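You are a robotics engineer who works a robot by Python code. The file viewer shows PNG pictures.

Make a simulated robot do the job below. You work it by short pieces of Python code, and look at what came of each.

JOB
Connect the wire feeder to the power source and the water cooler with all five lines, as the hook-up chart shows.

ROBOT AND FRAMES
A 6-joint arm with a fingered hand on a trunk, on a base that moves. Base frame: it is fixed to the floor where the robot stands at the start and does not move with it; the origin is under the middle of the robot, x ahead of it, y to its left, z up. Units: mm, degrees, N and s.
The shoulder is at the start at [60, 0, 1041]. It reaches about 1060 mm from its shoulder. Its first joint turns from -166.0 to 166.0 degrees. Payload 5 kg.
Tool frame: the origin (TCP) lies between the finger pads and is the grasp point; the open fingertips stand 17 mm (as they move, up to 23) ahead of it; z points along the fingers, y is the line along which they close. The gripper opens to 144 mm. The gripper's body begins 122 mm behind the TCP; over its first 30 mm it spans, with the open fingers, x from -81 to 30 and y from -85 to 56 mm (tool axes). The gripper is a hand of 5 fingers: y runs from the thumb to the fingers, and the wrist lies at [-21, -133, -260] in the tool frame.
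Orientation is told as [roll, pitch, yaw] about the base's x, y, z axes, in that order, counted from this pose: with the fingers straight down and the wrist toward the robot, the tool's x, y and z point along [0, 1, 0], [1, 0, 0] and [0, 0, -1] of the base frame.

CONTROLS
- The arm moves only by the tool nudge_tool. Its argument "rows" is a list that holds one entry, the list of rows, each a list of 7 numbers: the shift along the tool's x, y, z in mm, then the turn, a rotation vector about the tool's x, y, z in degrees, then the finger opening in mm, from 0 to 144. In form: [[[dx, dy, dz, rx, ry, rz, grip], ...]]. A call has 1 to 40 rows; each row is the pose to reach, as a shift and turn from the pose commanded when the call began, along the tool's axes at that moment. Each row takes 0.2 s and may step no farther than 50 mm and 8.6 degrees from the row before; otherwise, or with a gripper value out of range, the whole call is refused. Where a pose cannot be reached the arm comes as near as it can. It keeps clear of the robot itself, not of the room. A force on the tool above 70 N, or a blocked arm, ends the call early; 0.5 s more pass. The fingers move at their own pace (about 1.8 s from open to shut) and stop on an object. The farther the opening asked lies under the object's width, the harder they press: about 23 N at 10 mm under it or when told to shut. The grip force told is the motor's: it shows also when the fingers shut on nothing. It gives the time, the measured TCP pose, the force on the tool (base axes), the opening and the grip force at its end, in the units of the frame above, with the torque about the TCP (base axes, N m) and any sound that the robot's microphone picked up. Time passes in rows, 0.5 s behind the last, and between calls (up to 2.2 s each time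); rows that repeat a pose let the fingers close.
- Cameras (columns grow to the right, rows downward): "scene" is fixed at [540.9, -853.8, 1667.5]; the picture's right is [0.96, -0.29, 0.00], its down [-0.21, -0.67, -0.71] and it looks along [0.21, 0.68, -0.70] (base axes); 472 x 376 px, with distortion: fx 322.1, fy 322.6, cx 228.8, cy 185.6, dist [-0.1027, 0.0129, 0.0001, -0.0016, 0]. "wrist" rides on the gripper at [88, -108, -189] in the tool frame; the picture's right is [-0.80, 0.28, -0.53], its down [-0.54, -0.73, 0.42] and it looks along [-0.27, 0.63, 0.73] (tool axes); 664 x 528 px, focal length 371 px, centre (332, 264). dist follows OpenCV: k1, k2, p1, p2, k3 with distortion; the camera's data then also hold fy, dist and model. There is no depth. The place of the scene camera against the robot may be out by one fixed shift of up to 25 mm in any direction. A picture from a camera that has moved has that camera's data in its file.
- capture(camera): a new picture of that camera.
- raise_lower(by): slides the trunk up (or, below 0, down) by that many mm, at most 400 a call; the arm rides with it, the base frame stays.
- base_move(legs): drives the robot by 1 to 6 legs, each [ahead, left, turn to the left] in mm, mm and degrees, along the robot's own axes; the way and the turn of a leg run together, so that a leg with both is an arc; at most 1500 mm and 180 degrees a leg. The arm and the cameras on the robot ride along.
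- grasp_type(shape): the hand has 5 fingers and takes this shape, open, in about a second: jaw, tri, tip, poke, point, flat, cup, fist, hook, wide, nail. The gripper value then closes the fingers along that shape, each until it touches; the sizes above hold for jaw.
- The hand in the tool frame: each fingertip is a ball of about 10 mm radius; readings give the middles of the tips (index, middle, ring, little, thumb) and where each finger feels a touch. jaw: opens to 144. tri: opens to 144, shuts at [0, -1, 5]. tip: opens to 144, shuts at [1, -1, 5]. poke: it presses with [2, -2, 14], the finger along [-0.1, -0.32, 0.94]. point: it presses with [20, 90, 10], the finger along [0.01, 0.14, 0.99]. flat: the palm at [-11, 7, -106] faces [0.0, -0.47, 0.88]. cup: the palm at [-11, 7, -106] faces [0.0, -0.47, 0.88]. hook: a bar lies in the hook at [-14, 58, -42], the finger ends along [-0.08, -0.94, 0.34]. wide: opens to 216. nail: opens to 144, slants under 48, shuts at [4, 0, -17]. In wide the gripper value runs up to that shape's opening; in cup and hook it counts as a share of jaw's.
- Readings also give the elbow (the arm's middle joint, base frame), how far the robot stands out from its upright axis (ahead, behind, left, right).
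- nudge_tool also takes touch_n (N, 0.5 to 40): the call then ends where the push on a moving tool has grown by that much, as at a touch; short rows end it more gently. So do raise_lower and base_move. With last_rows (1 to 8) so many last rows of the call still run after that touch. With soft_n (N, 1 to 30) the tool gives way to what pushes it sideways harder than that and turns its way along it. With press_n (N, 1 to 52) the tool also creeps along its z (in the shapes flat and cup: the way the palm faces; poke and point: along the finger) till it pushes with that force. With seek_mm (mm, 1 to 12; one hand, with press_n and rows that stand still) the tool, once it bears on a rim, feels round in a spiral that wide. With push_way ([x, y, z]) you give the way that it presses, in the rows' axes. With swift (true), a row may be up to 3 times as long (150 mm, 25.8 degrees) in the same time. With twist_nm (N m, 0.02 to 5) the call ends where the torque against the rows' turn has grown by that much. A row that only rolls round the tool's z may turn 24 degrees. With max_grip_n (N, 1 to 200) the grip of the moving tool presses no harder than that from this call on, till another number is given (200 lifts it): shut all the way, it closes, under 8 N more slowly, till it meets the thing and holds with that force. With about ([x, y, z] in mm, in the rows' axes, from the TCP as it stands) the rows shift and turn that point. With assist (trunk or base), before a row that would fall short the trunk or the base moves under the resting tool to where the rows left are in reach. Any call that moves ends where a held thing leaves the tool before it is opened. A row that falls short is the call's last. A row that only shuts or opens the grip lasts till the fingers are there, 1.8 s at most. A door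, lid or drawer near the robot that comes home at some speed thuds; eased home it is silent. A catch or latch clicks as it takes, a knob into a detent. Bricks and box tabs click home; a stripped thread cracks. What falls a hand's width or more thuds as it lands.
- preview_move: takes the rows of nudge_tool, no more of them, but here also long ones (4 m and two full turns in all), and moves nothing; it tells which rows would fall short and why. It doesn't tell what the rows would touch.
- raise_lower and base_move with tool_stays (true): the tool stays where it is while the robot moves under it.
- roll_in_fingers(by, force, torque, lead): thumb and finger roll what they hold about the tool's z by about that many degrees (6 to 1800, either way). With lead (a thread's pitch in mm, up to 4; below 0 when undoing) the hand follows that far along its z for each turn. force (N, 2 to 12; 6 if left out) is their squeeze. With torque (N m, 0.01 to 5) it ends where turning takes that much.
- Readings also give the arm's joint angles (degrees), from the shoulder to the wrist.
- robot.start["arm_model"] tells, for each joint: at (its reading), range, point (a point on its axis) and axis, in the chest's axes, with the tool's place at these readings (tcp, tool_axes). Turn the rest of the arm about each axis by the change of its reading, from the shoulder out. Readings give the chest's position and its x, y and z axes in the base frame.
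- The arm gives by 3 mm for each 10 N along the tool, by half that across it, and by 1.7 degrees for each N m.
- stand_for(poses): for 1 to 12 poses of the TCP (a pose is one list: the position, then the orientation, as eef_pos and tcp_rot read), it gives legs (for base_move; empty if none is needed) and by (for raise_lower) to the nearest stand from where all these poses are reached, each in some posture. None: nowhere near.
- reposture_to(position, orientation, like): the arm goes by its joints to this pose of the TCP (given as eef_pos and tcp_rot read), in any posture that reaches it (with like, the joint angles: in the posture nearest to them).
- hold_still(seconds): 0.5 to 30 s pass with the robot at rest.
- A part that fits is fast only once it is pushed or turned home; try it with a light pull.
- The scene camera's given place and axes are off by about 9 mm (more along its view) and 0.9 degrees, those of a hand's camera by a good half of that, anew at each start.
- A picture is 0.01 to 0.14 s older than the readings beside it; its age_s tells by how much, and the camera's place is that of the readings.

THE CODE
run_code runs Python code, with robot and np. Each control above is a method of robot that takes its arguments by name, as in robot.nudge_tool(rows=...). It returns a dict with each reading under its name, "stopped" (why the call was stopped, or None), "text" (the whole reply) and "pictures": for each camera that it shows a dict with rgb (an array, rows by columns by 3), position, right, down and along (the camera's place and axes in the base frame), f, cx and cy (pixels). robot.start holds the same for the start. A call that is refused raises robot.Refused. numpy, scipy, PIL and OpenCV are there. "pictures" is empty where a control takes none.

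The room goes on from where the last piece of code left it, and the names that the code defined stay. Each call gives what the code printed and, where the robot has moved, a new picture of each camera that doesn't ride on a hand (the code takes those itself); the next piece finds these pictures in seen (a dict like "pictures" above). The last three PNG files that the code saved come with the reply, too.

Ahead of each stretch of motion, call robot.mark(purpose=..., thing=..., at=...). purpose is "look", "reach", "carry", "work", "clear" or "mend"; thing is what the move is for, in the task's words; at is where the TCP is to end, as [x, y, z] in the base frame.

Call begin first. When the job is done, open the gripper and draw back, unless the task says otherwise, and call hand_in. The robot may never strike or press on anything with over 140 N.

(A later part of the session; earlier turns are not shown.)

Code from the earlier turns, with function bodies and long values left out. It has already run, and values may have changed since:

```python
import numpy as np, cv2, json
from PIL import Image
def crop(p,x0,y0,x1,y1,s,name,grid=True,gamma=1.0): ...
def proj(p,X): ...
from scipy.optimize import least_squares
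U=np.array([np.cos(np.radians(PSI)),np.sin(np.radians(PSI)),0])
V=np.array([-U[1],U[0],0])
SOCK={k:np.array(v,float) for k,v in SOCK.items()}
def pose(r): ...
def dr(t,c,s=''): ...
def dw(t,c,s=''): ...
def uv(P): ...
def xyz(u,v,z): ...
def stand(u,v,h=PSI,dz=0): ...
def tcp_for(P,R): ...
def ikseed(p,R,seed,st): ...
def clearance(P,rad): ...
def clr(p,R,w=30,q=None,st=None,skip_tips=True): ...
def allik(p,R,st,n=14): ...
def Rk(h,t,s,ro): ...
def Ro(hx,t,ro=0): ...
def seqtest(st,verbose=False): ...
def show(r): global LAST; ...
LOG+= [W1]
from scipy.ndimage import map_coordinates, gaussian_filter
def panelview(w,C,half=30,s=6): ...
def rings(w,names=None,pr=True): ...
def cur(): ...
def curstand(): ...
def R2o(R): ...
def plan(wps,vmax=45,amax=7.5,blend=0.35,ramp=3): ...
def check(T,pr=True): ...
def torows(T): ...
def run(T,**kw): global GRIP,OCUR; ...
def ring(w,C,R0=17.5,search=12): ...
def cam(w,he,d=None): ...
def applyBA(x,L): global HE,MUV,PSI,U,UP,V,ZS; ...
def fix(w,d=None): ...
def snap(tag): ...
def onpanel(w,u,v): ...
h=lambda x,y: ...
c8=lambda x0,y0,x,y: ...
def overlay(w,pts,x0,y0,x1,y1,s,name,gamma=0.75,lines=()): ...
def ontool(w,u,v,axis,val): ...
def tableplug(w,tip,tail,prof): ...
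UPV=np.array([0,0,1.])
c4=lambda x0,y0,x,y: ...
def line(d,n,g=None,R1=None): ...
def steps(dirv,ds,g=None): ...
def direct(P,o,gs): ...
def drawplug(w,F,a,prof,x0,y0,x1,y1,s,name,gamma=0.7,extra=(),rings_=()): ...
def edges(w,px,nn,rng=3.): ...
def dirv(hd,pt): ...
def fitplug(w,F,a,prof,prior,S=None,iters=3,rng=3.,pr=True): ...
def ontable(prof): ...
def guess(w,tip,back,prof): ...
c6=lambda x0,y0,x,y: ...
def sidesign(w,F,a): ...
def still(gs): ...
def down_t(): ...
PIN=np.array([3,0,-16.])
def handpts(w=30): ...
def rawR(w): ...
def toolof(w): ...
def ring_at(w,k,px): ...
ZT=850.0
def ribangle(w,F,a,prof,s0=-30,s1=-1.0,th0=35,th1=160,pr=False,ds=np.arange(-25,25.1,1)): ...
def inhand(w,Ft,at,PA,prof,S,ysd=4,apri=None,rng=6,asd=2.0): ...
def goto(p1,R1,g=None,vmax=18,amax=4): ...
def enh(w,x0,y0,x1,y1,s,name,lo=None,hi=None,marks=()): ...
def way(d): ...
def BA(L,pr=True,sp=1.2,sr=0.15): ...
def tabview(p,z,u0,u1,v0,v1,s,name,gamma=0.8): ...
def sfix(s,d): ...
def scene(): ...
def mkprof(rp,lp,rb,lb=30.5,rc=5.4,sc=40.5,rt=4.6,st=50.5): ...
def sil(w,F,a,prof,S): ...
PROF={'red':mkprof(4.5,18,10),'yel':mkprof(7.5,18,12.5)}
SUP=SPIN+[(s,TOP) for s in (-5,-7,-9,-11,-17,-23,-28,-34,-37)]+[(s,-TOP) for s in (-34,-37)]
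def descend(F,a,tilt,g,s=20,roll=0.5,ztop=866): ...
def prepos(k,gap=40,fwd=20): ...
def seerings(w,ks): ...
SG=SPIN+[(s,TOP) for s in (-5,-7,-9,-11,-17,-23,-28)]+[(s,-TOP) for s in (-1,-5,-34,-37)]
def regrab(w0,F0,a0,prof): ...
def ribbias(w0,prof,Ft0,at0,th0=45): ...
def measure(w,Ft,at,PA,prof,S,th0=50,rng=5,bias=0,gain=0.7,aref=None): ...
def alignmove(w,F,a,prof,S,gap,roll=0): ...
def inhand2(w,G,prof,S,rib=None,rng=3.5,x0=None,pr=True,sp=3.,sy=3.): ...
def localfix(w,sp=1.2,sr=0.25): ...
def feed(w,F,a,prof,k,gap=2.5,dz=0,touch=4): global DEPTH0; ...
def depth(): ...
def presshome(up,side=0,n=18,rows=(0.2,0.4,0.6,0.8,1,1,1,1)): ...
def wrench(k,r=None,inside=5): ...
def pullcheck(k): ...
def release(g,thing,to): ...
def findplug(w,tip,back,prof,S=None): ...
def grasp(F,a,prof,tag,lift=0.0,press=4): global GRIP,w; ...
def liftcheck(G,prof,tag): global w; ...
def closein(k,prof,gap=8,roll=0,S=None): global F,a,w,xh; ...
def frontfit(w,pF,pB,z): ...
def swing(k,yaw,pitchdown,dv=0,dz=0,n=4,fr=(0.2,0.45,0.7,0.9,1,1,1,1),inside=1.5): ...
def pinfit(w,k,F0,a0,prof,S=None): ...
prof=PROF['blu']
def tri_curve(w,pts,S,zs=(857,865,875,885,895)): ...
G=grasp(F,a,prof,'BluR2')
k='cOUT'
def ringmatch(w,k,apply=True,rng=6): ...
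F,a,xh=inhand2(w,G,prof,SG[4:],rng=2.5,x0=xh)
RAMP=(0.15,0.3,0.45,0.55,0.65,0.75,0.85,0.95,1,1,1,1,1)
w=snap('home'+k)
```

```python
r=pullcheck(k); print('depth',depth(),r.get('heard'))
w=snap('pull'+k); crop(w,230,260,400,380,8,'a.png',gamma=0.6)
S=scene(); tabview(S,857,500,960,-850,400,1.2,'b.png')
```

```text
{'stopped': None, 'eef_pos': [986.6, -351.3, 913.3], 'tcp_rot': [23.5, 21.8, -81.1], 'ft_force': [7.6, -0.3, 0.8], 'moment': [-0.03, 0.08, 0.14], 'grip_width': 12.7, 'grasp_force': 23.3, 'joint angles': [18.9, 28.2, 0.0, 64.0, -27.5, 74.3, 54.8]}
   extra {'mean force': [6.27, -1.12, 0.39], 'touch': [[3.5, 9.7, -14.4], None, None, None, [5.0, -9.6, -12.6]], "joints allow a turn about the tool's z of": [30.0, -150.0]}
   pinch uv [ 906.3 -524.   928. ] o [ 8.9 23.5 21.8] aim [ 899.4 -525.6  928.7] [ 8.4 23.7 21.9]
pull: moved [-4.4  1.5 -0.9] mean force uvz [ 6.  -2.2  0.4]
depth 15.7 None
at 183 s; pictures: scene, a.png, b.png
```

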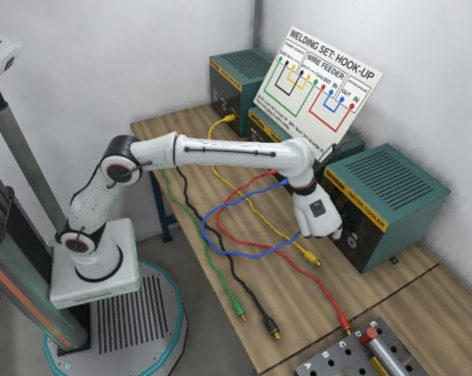

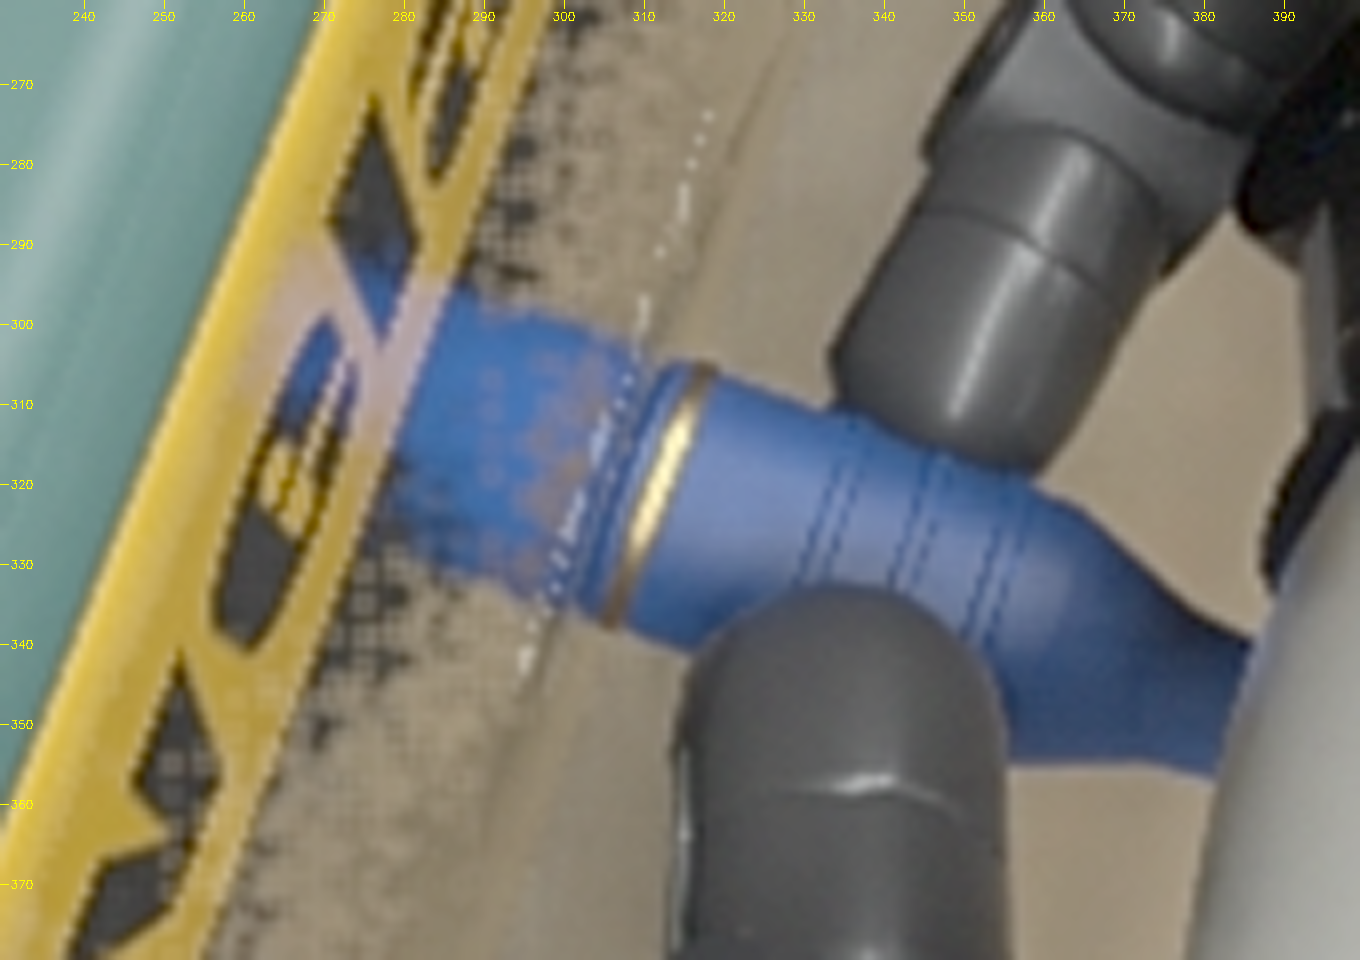

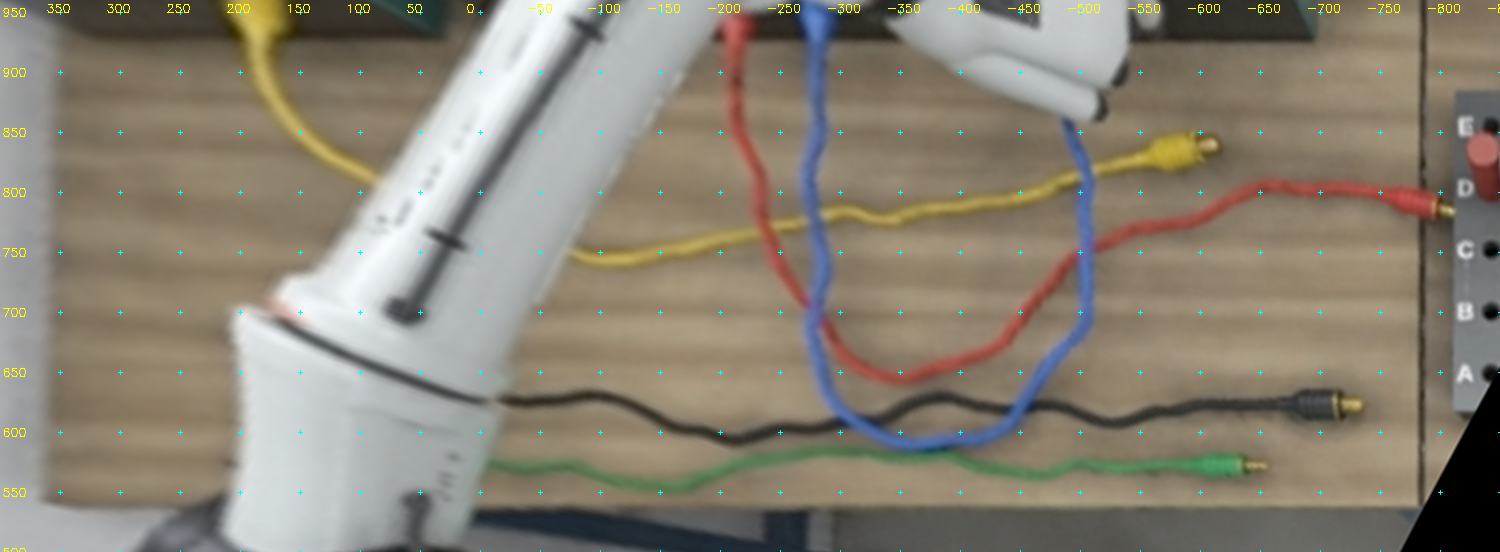

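```python
byt={x['tag']:x for x in LOG}
ims=[]
for tg,k_ in (('blu_in2','fOUT'),('blu_in1','fOUT'),('blu_seek','fOUT'),('pullPsCTRL','psCTRL'),('home3PsCTRL','psCTRL'),('seatedOUT','fOUT')):
    ww=byt[tg]; q=proj(ww,SOCK[k_]-U*8).astype(int); x0=int(np.clip(q[0]-35,0,664-70)); y0=int(np.clip(q[1]-35,0,528-70))
    crop(ww,x0,y0,x0+70,y0+70,7,'t.png',gamma=0.6); im=np.array(Image.open('t.png')); cv2.putText(im,tg,(20,480),cv2.FONT_HERSHEY_SIMPLEX,0.8,(255,255,255),2); ims.append(im)
Image.fromarray(np.concatenate([np.concatenate(ims[i:i+3],1) for i in (0,3)],0)).save('a.png')
for x in LOG:
    if x['r'].get('heard'): print(x['tag'],x['r'].get('heard'))
```

```text
push3 snap
home3PsCTRL snap
blu_in5 snap
homecOUT snap
at 183 s; pictures: t.png, a.png
```

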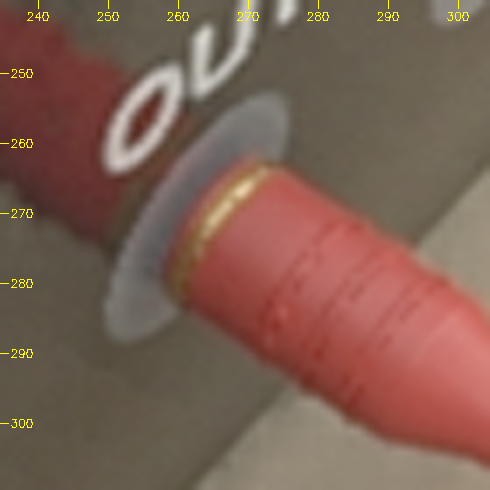

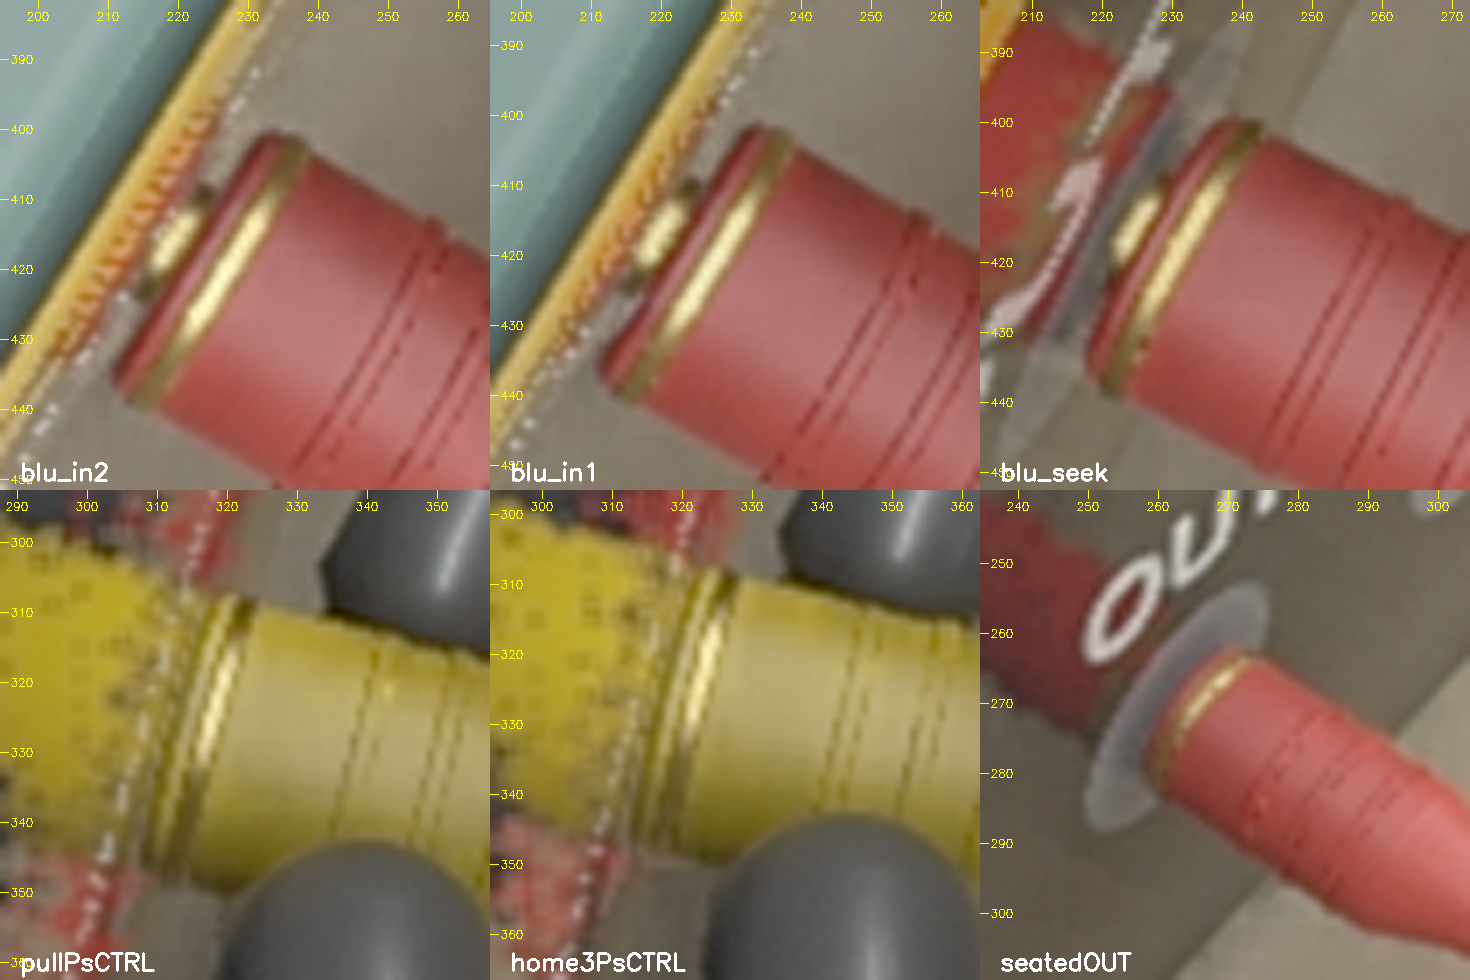

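```python
p,R=cur(); Pn=p+R@PIN
r=release(38,"blue line plug at cooler OUT",Pn-R[:,2]*45)
p,R=cur(); Pn=p+R@PIN; o=R2o(R); oo=(10,25,22); Rr=Ro(*oo)
tgt=SOCK['fIN']-U*23-Rr[:,2]*34+U*3
T=plan([(Pn-R[:,2]*55-U*12,(o[0],25,22),38),(tgt-Rr[:,2]*30-U*12,oo,34),(tgt,oo,32)],vmax=40); check(T)
robot.mark(purpose="reach",thing="blue plug at feeder IN",at=(SOCK['fIN']-U*23-Rr@PIN).tolist())
r=run(T); w=snap('reIN'); crop(w,180,260,400,480,6,'a.png',gamma=0.6)
```

```text
{'stopped': None, 'eef_pos': [986.8, -351.2, 913.3], 'tcp_rot': [23.3, 21.7, -81.0], 'ft_force': [-0.2, 0.5, 0.7], 'moment': [0.0, -0.02, 0.01], 'grip_width': 37.9, 'grasp_force': 0.0, 'joint angles': [18.9, 28.6, 0.0, 63.5, -27.6, 74.6, 54.5]}
   extra {'mean force': [0.43, -0.22, 0.21], "joints allow a turn about the tool's z of": [30.0, -150.0]}
   pinch uv [ 906.6 -523.9  928.1] o [ 9.  23.3 21.7] aim [ 906.3 -524.   928. ] [ 8.9 23.5 21.8]
rows 9 maxstep 5 err 0.0 q5min 72 clear (22.0, 'cooler', 1) qend [  3.  14.  82. -33.  72.  73.]
{'stopped': None, 'eef_pos': [946.6, -176.8, 936.5], 'tcp_rot': [24.8, 22.1, -80.7], 'ft_force': [0.2, -0.1, -0.2], 'moment': [-0.03, 0.06, -0.01], 'grip_width': 30.5, 'grasp_force': 0.0, 'joint angles': [3.1, 13.9, 0.0, 81.1, -33.8, 73.3, 73.5]}
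   extra {"joints allow a turn about the tool's z of": [60.0, -50.0]}
   pinch uv [ 897.1 -345.3  951.1] o [ 9.3 24.8 22.1] aim [ 895.7 -347.3  950.9] [10. 25. 22.]
at 188 s; pictures: scene, a.png
```

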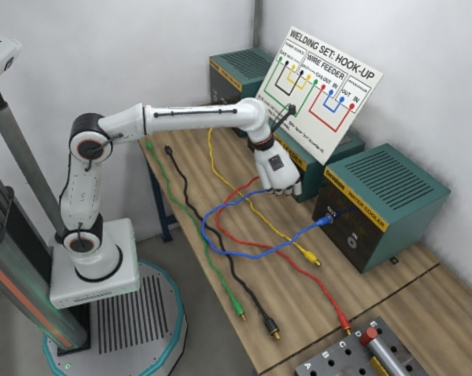

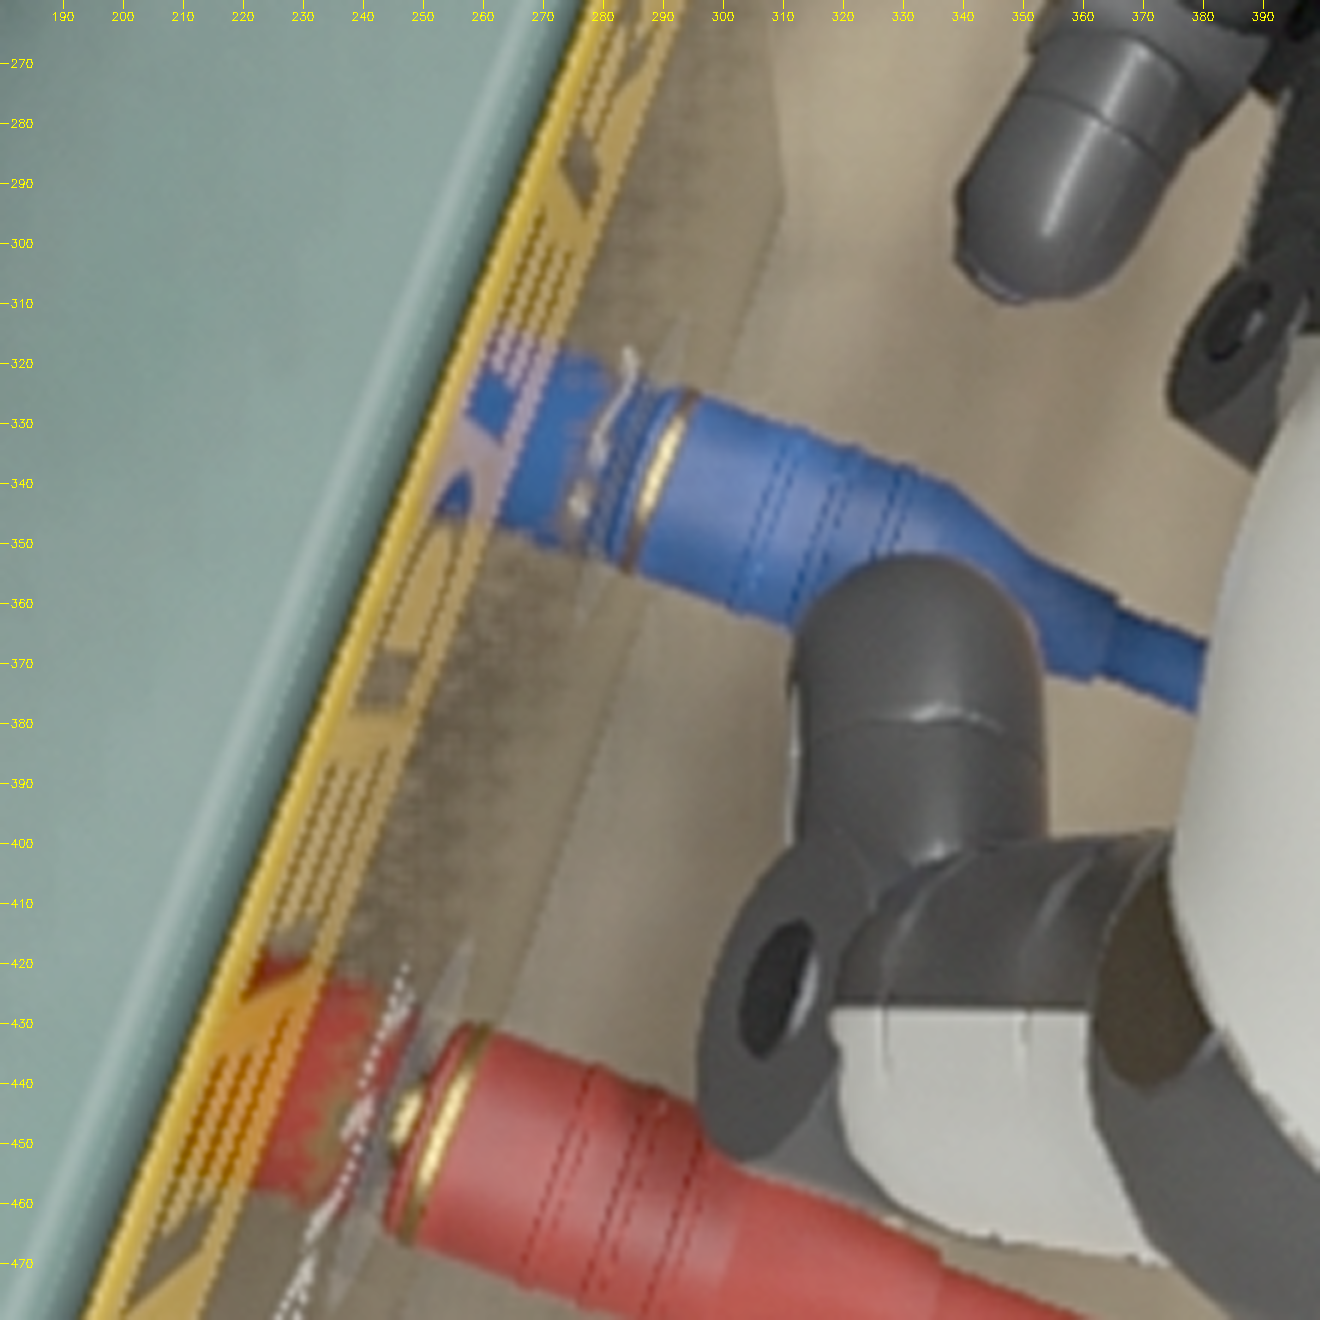

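```python
k='fOUT'; oo=(10,25,-9); Rr=Ro(*oo); Pg=SOCK[k]-U*25
T=plan([(xyz(888,-305,968),(10,25,8),30),(Pg-Rr[:,2]*30,oo,29)],vmax=30,amax=6); check(T); print(clr(Pg+U*5-Rr@PIN,Rr,28))
robot.mark(purpose="reach",thing="red plug at feeder OUT",at=(Pg-Rr@PIN).tolist())
r=run(T); w=snap('reOUT')
Sr=[(s,g) for s in (-3,-6,-9,-12,-15,-18,-21,-24,-27,-34,-37) for g in (1,)]+[(s,-1) for s in (-2,-4,-6,-8)]
drawplug(w,SOCK[k]-U*2.5,U,PROF['red'],230,220,420,420,6,'a.png',rings_=[SOCK[k]])
```

```text
rows 8 maxstep 7 err 0.0 q5min 73 clear (26.0, 'feeder', 1) qend [-19.  13.  92. -77.  81. 100.]
(13.0, 'feeder', 1)
{'stopped': None, 'eef_pos': [927.2, -111.1, 933.4], 'tcp_rot': [25.3, -9.3, -80.0], 'ft_force': [-0.7, -0.5, 0.4], 'moment': [0.01, -0.02, -0.01], 'grip_width': 30.8, 'grasp_force': 0.0, 'joint angles': [-18.5, 12.0, 0.0, 92.2, -77.2, 80.2, 100.6]}
   extra {"joints allow a turn about the tool's z of": [140.0, -70.0]}
   pinch uv [ 889.4 -268.8  948.9] o [10.  25.3 -9.3] aim [ 892.4 -266.3  949.2] [10. 25. -9.]
at 190 s; pictures: scene, a.png
```

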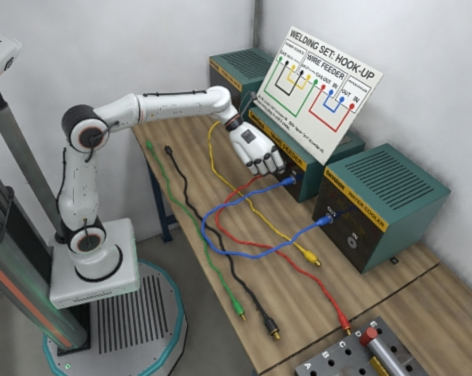

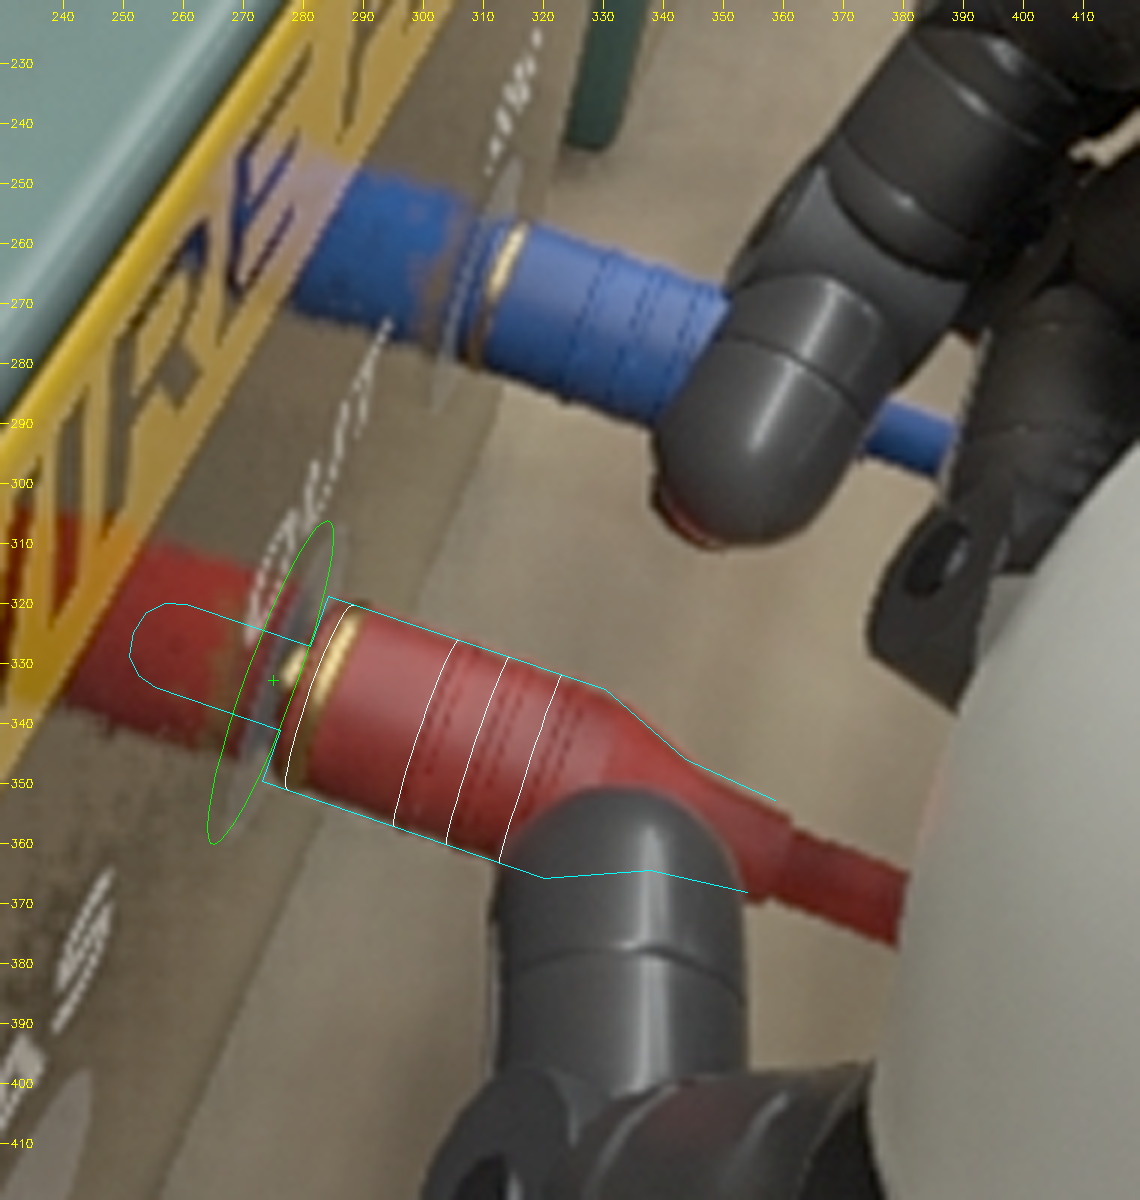

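```python
pt,Rt=toolof(w); pc,Rc=cur(); off=(pc+Rc@PIN)-(pt+Rt@PIN); print('off',uv(off))
P=Pg-U*1.0+off-UPV*0.5+Rr[:,1]*1.0
P0=pc+Rc@PIN; Pm=P-Rr[:,2]*16
T=[(Q-Rr@PIN,Rr,g,np.array(oo,float)) for Q,g in (((P0+Pm)/2,29),(Pm,29),(P-Rr[:,2]*8,29),(P-Rr[:,2]*2,28),(P,27))]
r=run(T,touch_n=4)
if not r['stopped']:
    robot.mark(purpose="work",thing="red plug at feeder OUT",at=(cur()[0]+U*3).tolist())
    r=run(steps(U,[0],g=0)); w=snap('regripOUT'); crop(w,230,260,400,380,8,'a.png',gamma=0.6); wrench(k)
```

```text
off [-0.8 -0.4 -0.6]
{'stopped': None, 'eef_pos': [941.6, -111.8, 906.8], 'tcp_rot': [25.0, -8.6, -80.1], 'ft_force': [0.1, 0.8, 0.9], 'moment': [-0.01, -0.01, 0.01], 'grip_width': 27.5, 'grasp_force': 0.0, 'joint angles': [-17.8, 14.9, 0.0, 91.9, -76.4, 77.6, 103.1]}
   extra {"joints allow a turn about the tool's z of": [140.0, -70.0]}
   pinch uv [ 903.6 -272.2  922.4] o [ 9.9 25.  -8.6] aim [ 903.3 -272.   921.3] [10. 25. -9.]
{'stopped': None, 'eef_pos': [941.4, -112.0, 906.4], 'tcp_rot': [25.0, -8.6, -80.2], 'ft_force': [-0.8, -3.1, 0.0], 'moment': [0.01, -0.02, -0.02], 'grip_width': 12.6, 'grasp_force': 23.1, 'joint angles': [-17.8, 14.9, 0.0, 91.9, -76.5, 77.7, 103.2]}
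   extra {'mean force': [-0.41, -0.31, 0.12], 'touch': [[6.6, 7.7, -17.2], None, None, None, [4.1, -11.7, -18.8]], "joints allow a turn about the tool's z of": [140.0, -70.0]}
   pinch uv [ 903.3 -272.3  922. ] o [ 9.8 25.  -8.6] aim [ 903.6 -272.2  922.4] [ 9.9 25.  -8.6]
F uvz [-1.3 -2.9  0. ] M about hole uvz (N mm) [-40.  -0.  55.]
at 195 s; pictures: scene, a.png
```

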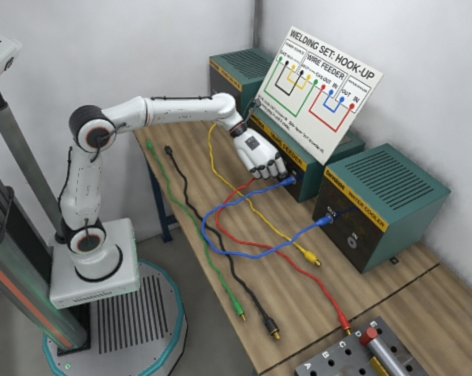

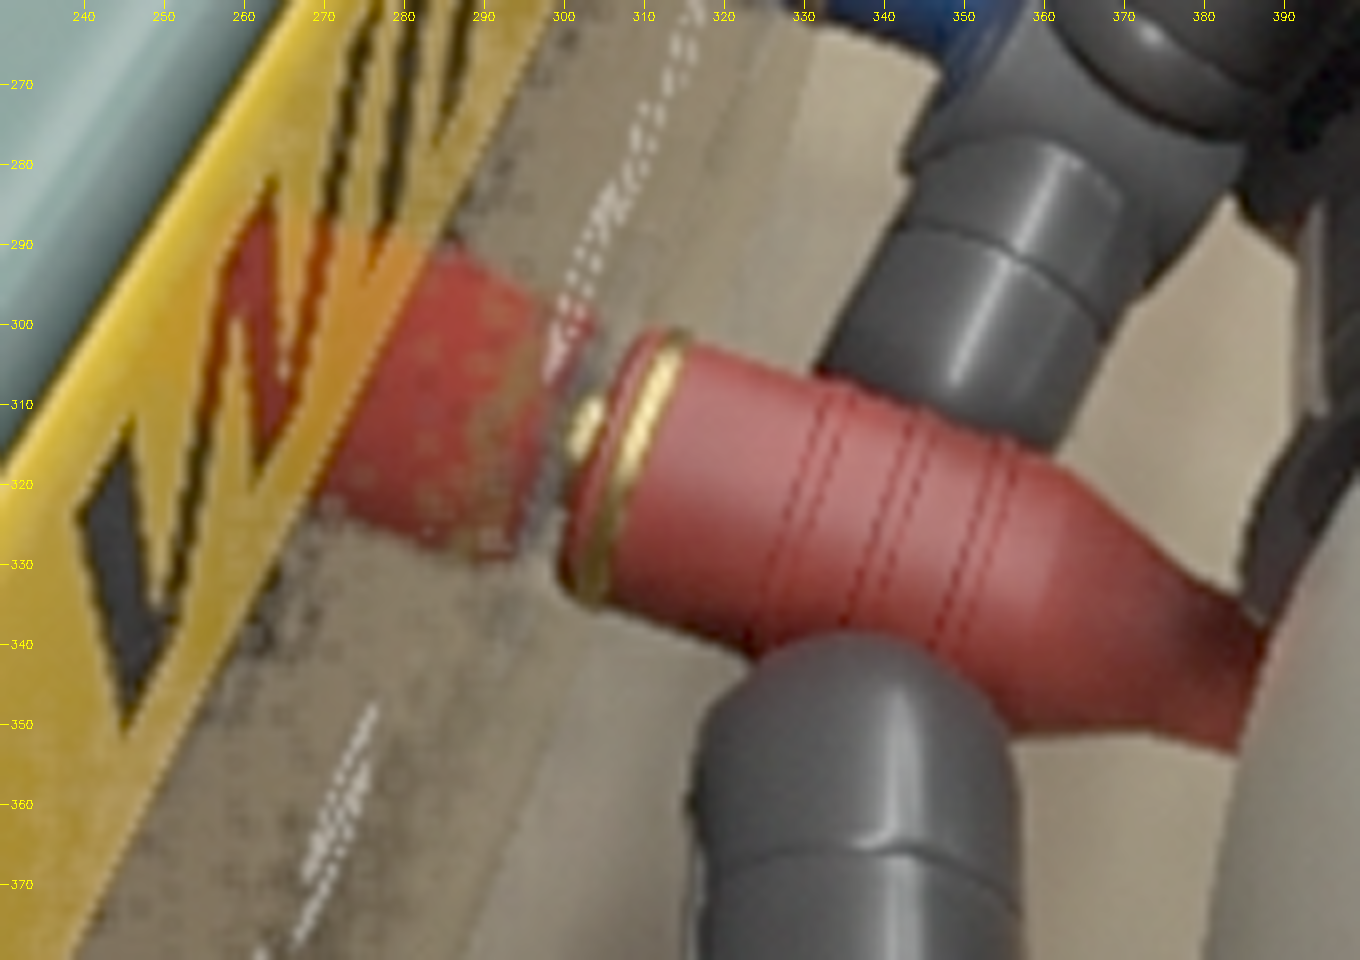

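```python
r=presshome(3.5,0.3,n=22,rows=(0.25,0.5,0.75,1,1,1,1,1)); wrench(k); w=snap('flushOUT'); crop(w,230,260,400,380,8,'a.png',gamma=0.6)
```

```text
{'stopped': None, 'eef_pos': [947.2, -111.7, 907.6], 'tcp_rot': [25.2, -8.5, -80.4], 'ft_force': [-19.0, -4.6, -3.8], 'moment': [0.07, -0.37, -0.01], 'grip_width': 12.6, 'grasp_force': 22.6, 'joint angles': [-17.7, 15.9, 0.0, 90.4, -76.3, 78.0, 102.9]}
   extra {'mean force': [-17.37, -5.15, -4.02], 'touch': [[4.9, 7.7, -16.7], None, None, None, [-0.5, -10.6, -20.5]], "joints allow a turn about the tool's z of": [140.0, -70.0]}
moved [ 5.8 -0.7  1.2] force uvz [-19.5  -1.2  -3.8] depth 18.4 heard None
F uvz [-19.5  -1.2  -3.8] M about hole uvz (N mm) [   5. -172.  -77.]
at 196 s; pictures: scene, a.png
```

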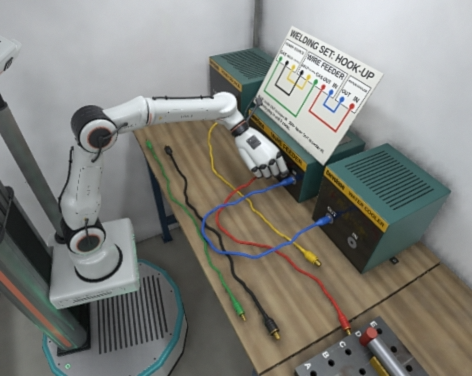

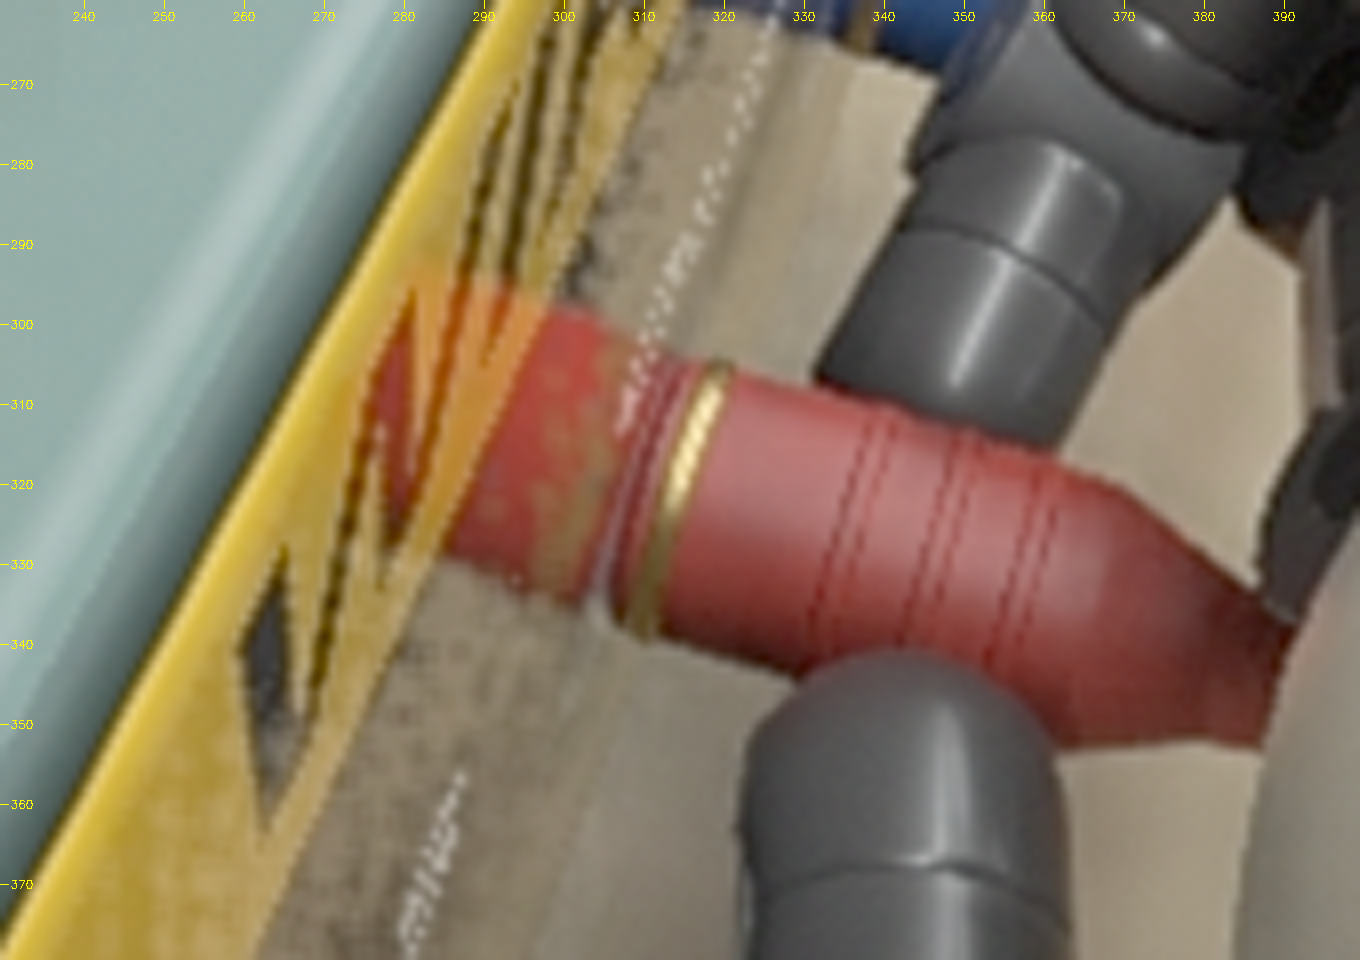

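```python
p,R=cur(); Pn=p+R@PIN
robot.mark(purpose="clear",thing="red plug at feeder OUT",at=(p-R[:,2]*45).tolist())
r=run(steps(-U*8-UPV*1.5,[1],g=0)+steps(-U*8-UPV*1.5,[1],g=30))
p,R=cur(); Pn=p+R@PIN; o=R2o(R)
T=plan([(Pn-R[:,2]*58-U*10,(o[0],25,-8),30),(xyz(740,-70,1000),(50,24,0),38),(xyz(632,97,908),(100,24,4),40)]); check(T)
robot.mark(purpose="reach",thing="black line, first plug",at=T[-1][0].tolist())
r=run(T); w=snap('aboveBlkL'); crop(w,0,0,664,528,2,'a.png',gamma=0.7); crop(w,240,290,410,410,8,'b.png',gamma=0.55)
```

```text
{'stopped': None, 'eef_pos': [943.5, -108.9, 909.8], 'tcp_rot': [24.9, -8.5, -80.2], 'ft_force': [0.7, 0.3, -1.6], 'moment': [-0.03, 0.02, 0.02], 'grip_width': 30.7, 'grasp_force': 0.0, 'joint angles': [-17.8, 15.2, 0.0, 91.1, -76.4, 78.0, 102.5]}
   extra {"joints allow a turn about the tool's z of": [140.0, -70.0]}
   pinch uv [ 906.  -269.6  925.4] o [ 9.8 24.9 -8.5] aim [ 901.1 -273.   921.7] [ 9.6 25.2 -8.5]
rows 16 maxstep 8 err 0.0 q5min 40 clear (24.0, 'feeder', 1) qend [-41. -23. 129. -10.  40.  29.]
{'stopped': None, 'eef_pos': [603.8, 206.6, 889.5], 'tcp_rot': [23.6, 4.1, 10.2], 'ft_force': [0.1, 0.5, -0.4], 'moment': [-0.03, 0.0, -0.02], 'grip_width': 38.7, 'grasp_force': 0.0, 'joint angles': [-40.1, -22.8, 0.0, 128.6, -9.9, 40.4, 27.8]}
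   extra {"joints allow a turn about the tool's z of": [210.0, -10.0]}
   pinch uv [631.7  94.3 905.3] o [100.2  23.6   4.1] aim [632.  97. 908.] [100.  24.   4.]
at 202 s; pictures: scene, a.png, b.png
```

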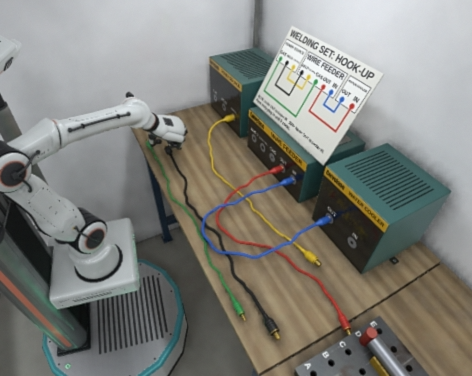

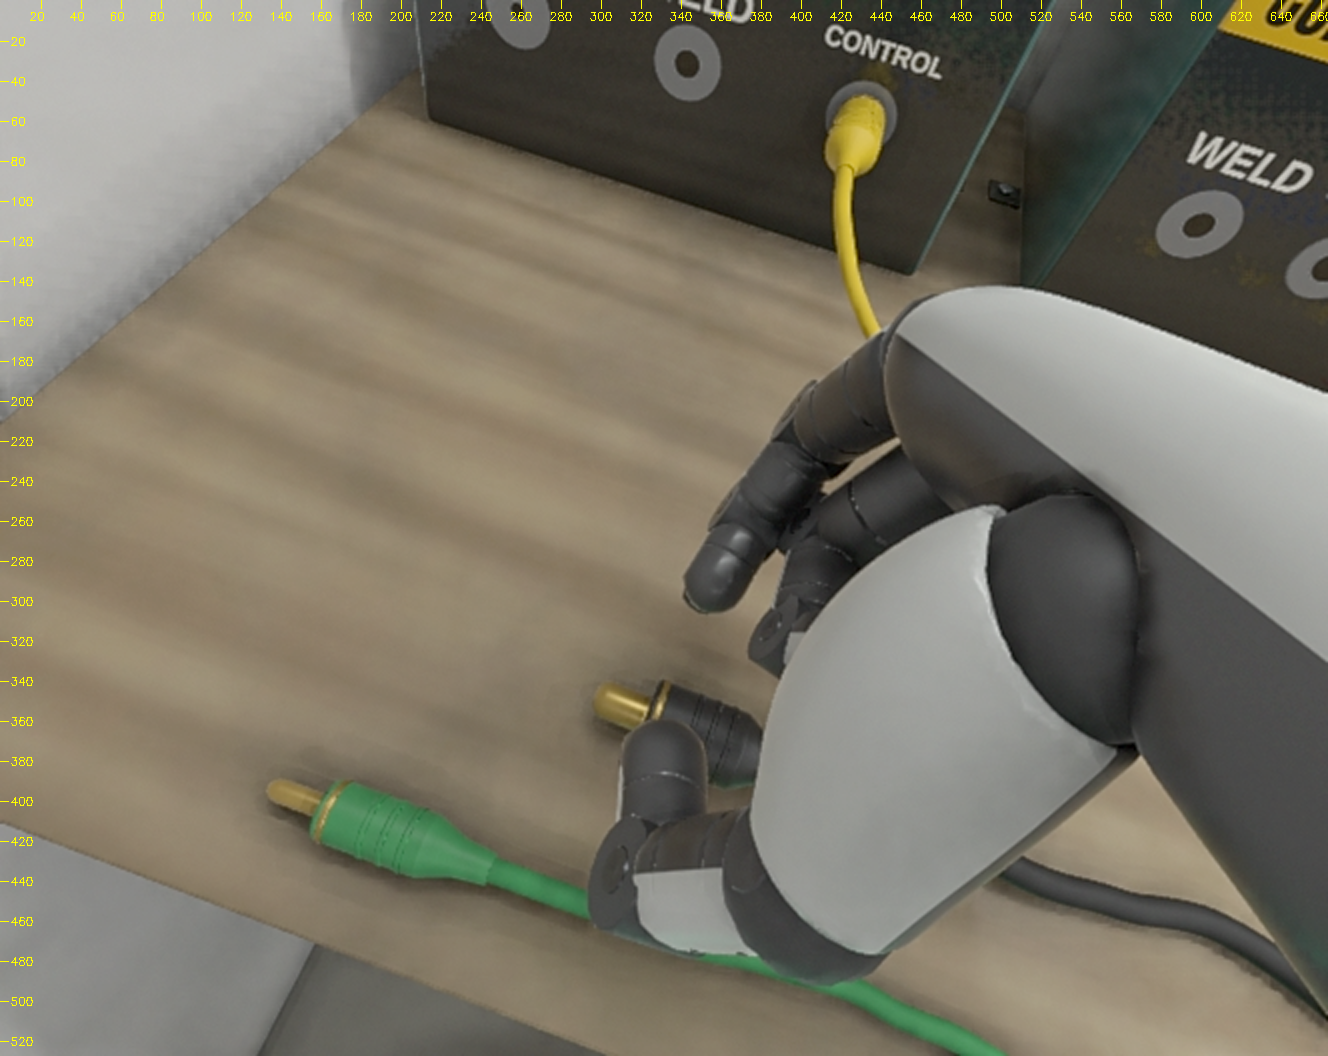

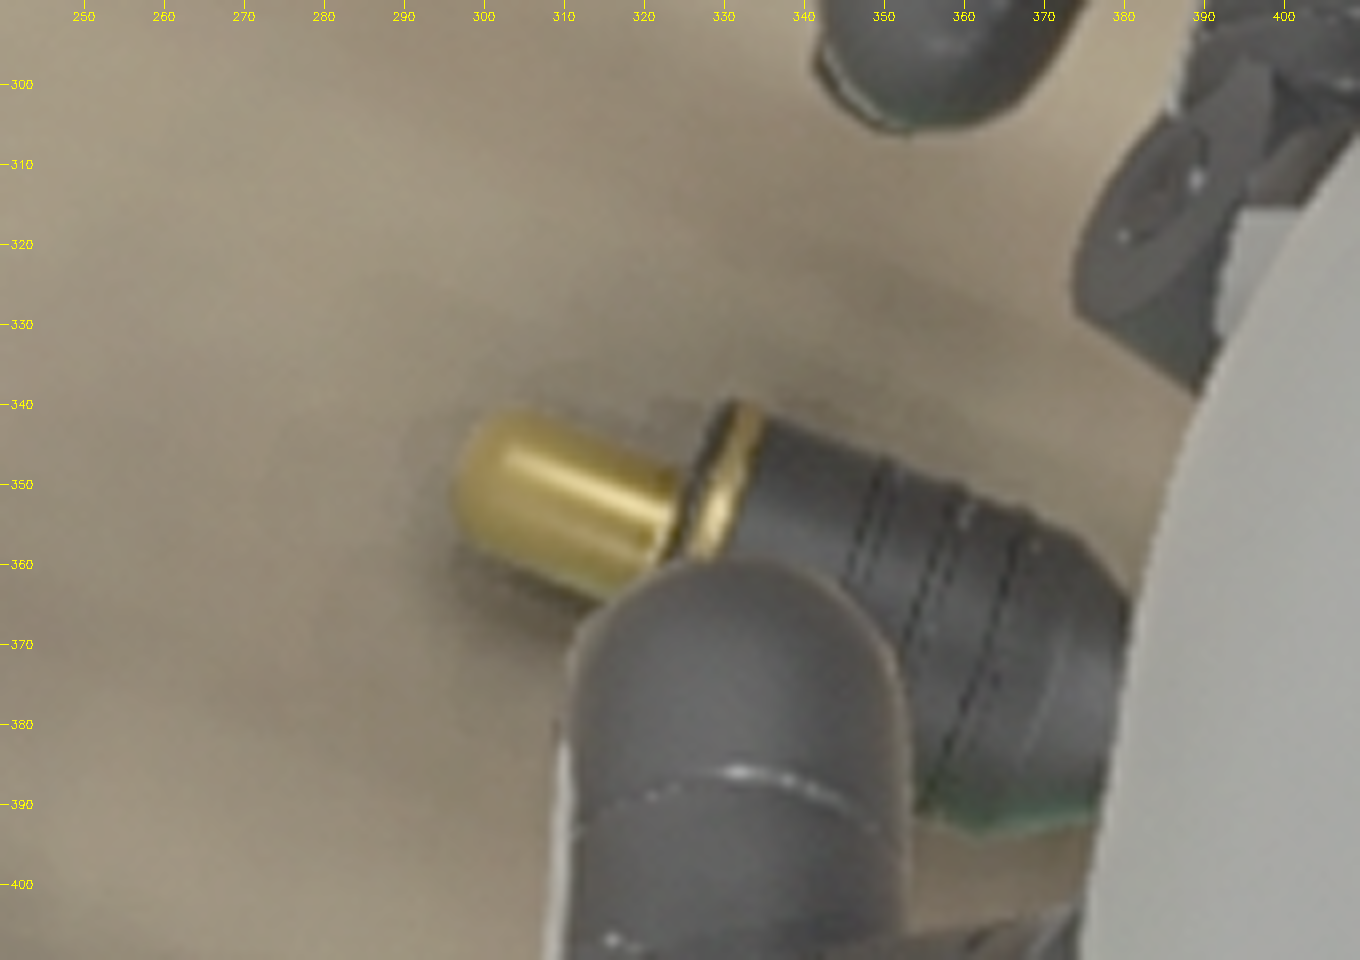

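```python
def fitprof(w,tip,back,rp,rb,S,**kw):
    prof=mkprof(rp,18,rb,**kw); F,a=guess(w,tip,back,prof); x=np.r_[F[:2],np.degrees(np.arctan2(a[1],a[0])),rp,rb]
    def mk(x): return np.r_[x[:2],ZT+x[4]],dirv(x[2],0),mkprof(x[3],18,x[4],**kw)
    for it in range(4):
        px,nn=sil(w,*mk(x),S); E,G_=edges(w,px,nn,3.5 if it==0 else 2); ok=G_>3
        s=least_squares(lambda x:((sil(w,*mk(x),S)[0]-E)*nn).sum(1)[ok]/0.4,x,loss='cauchy'); x=s.x
    print('front',uv(mk(x)[0]),'head %.1f rp %.2f rb %.2f'%tuple(x[2:]),'n',ok.sum(),'res',np.median(np.abs(s.fun))*0.4); return mk(x)
Sb=[(0,0)]*4+[(s,g) for s in (6,8,10,12) for g in(1,-1)]+[(s,1) for s in (-1,-4,-7,-10,-16,-22,-28)]+[(-28,-1),(-29.5,-1)]
Fb,ab,pb=fitprof(w,c8(240,290,453,480),c8(240,290,1100,715),6.2,13,Sb)
drawplug(w,Fb,ab,pb,270,310,410,410,8,'a.png',gamma=0.55)
Sg=[(0,0)]*4+[(s,g) for s in (3,6,8,10,12,-3,-6,-9,-16,-22,-28) for g in(1,-1)]
Fg,ag,pg=fitprof(w,(133,393),(245,435),3.4,9,Sg)
drawplug(w,Fg,ag,pg,120,365,270,460,8,'b.png',gamma=0.7)
print(SUP)
```

```text
front [627.5  99.9 862.5] head 100.9 rp 4.35 rb 12.48 n 17 res 0.12311478185114744
front [571.2 179.5 858.8] head 100.1 rp 3.20 rb 8.81 n 26 res 0.10521087974958748
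[(0, 0), (0, 0), (0, 0), (0, 0), (3, 1), (3, -1), (5, 1), (5, -1), (7, 1), (7, -1), (9, 1), (9, -1), (11, 1), (11, -1), (13, 1), (13, -1), (-5, -1), (-7, -1), (-9, -1), (-11, -1), (-17, -1), (-23, -1), (-28, -1), (-34, -1), (-37, -1), (-34, 1), (-37, 1)]
at 202 s; pictures: a.png, b.png
```

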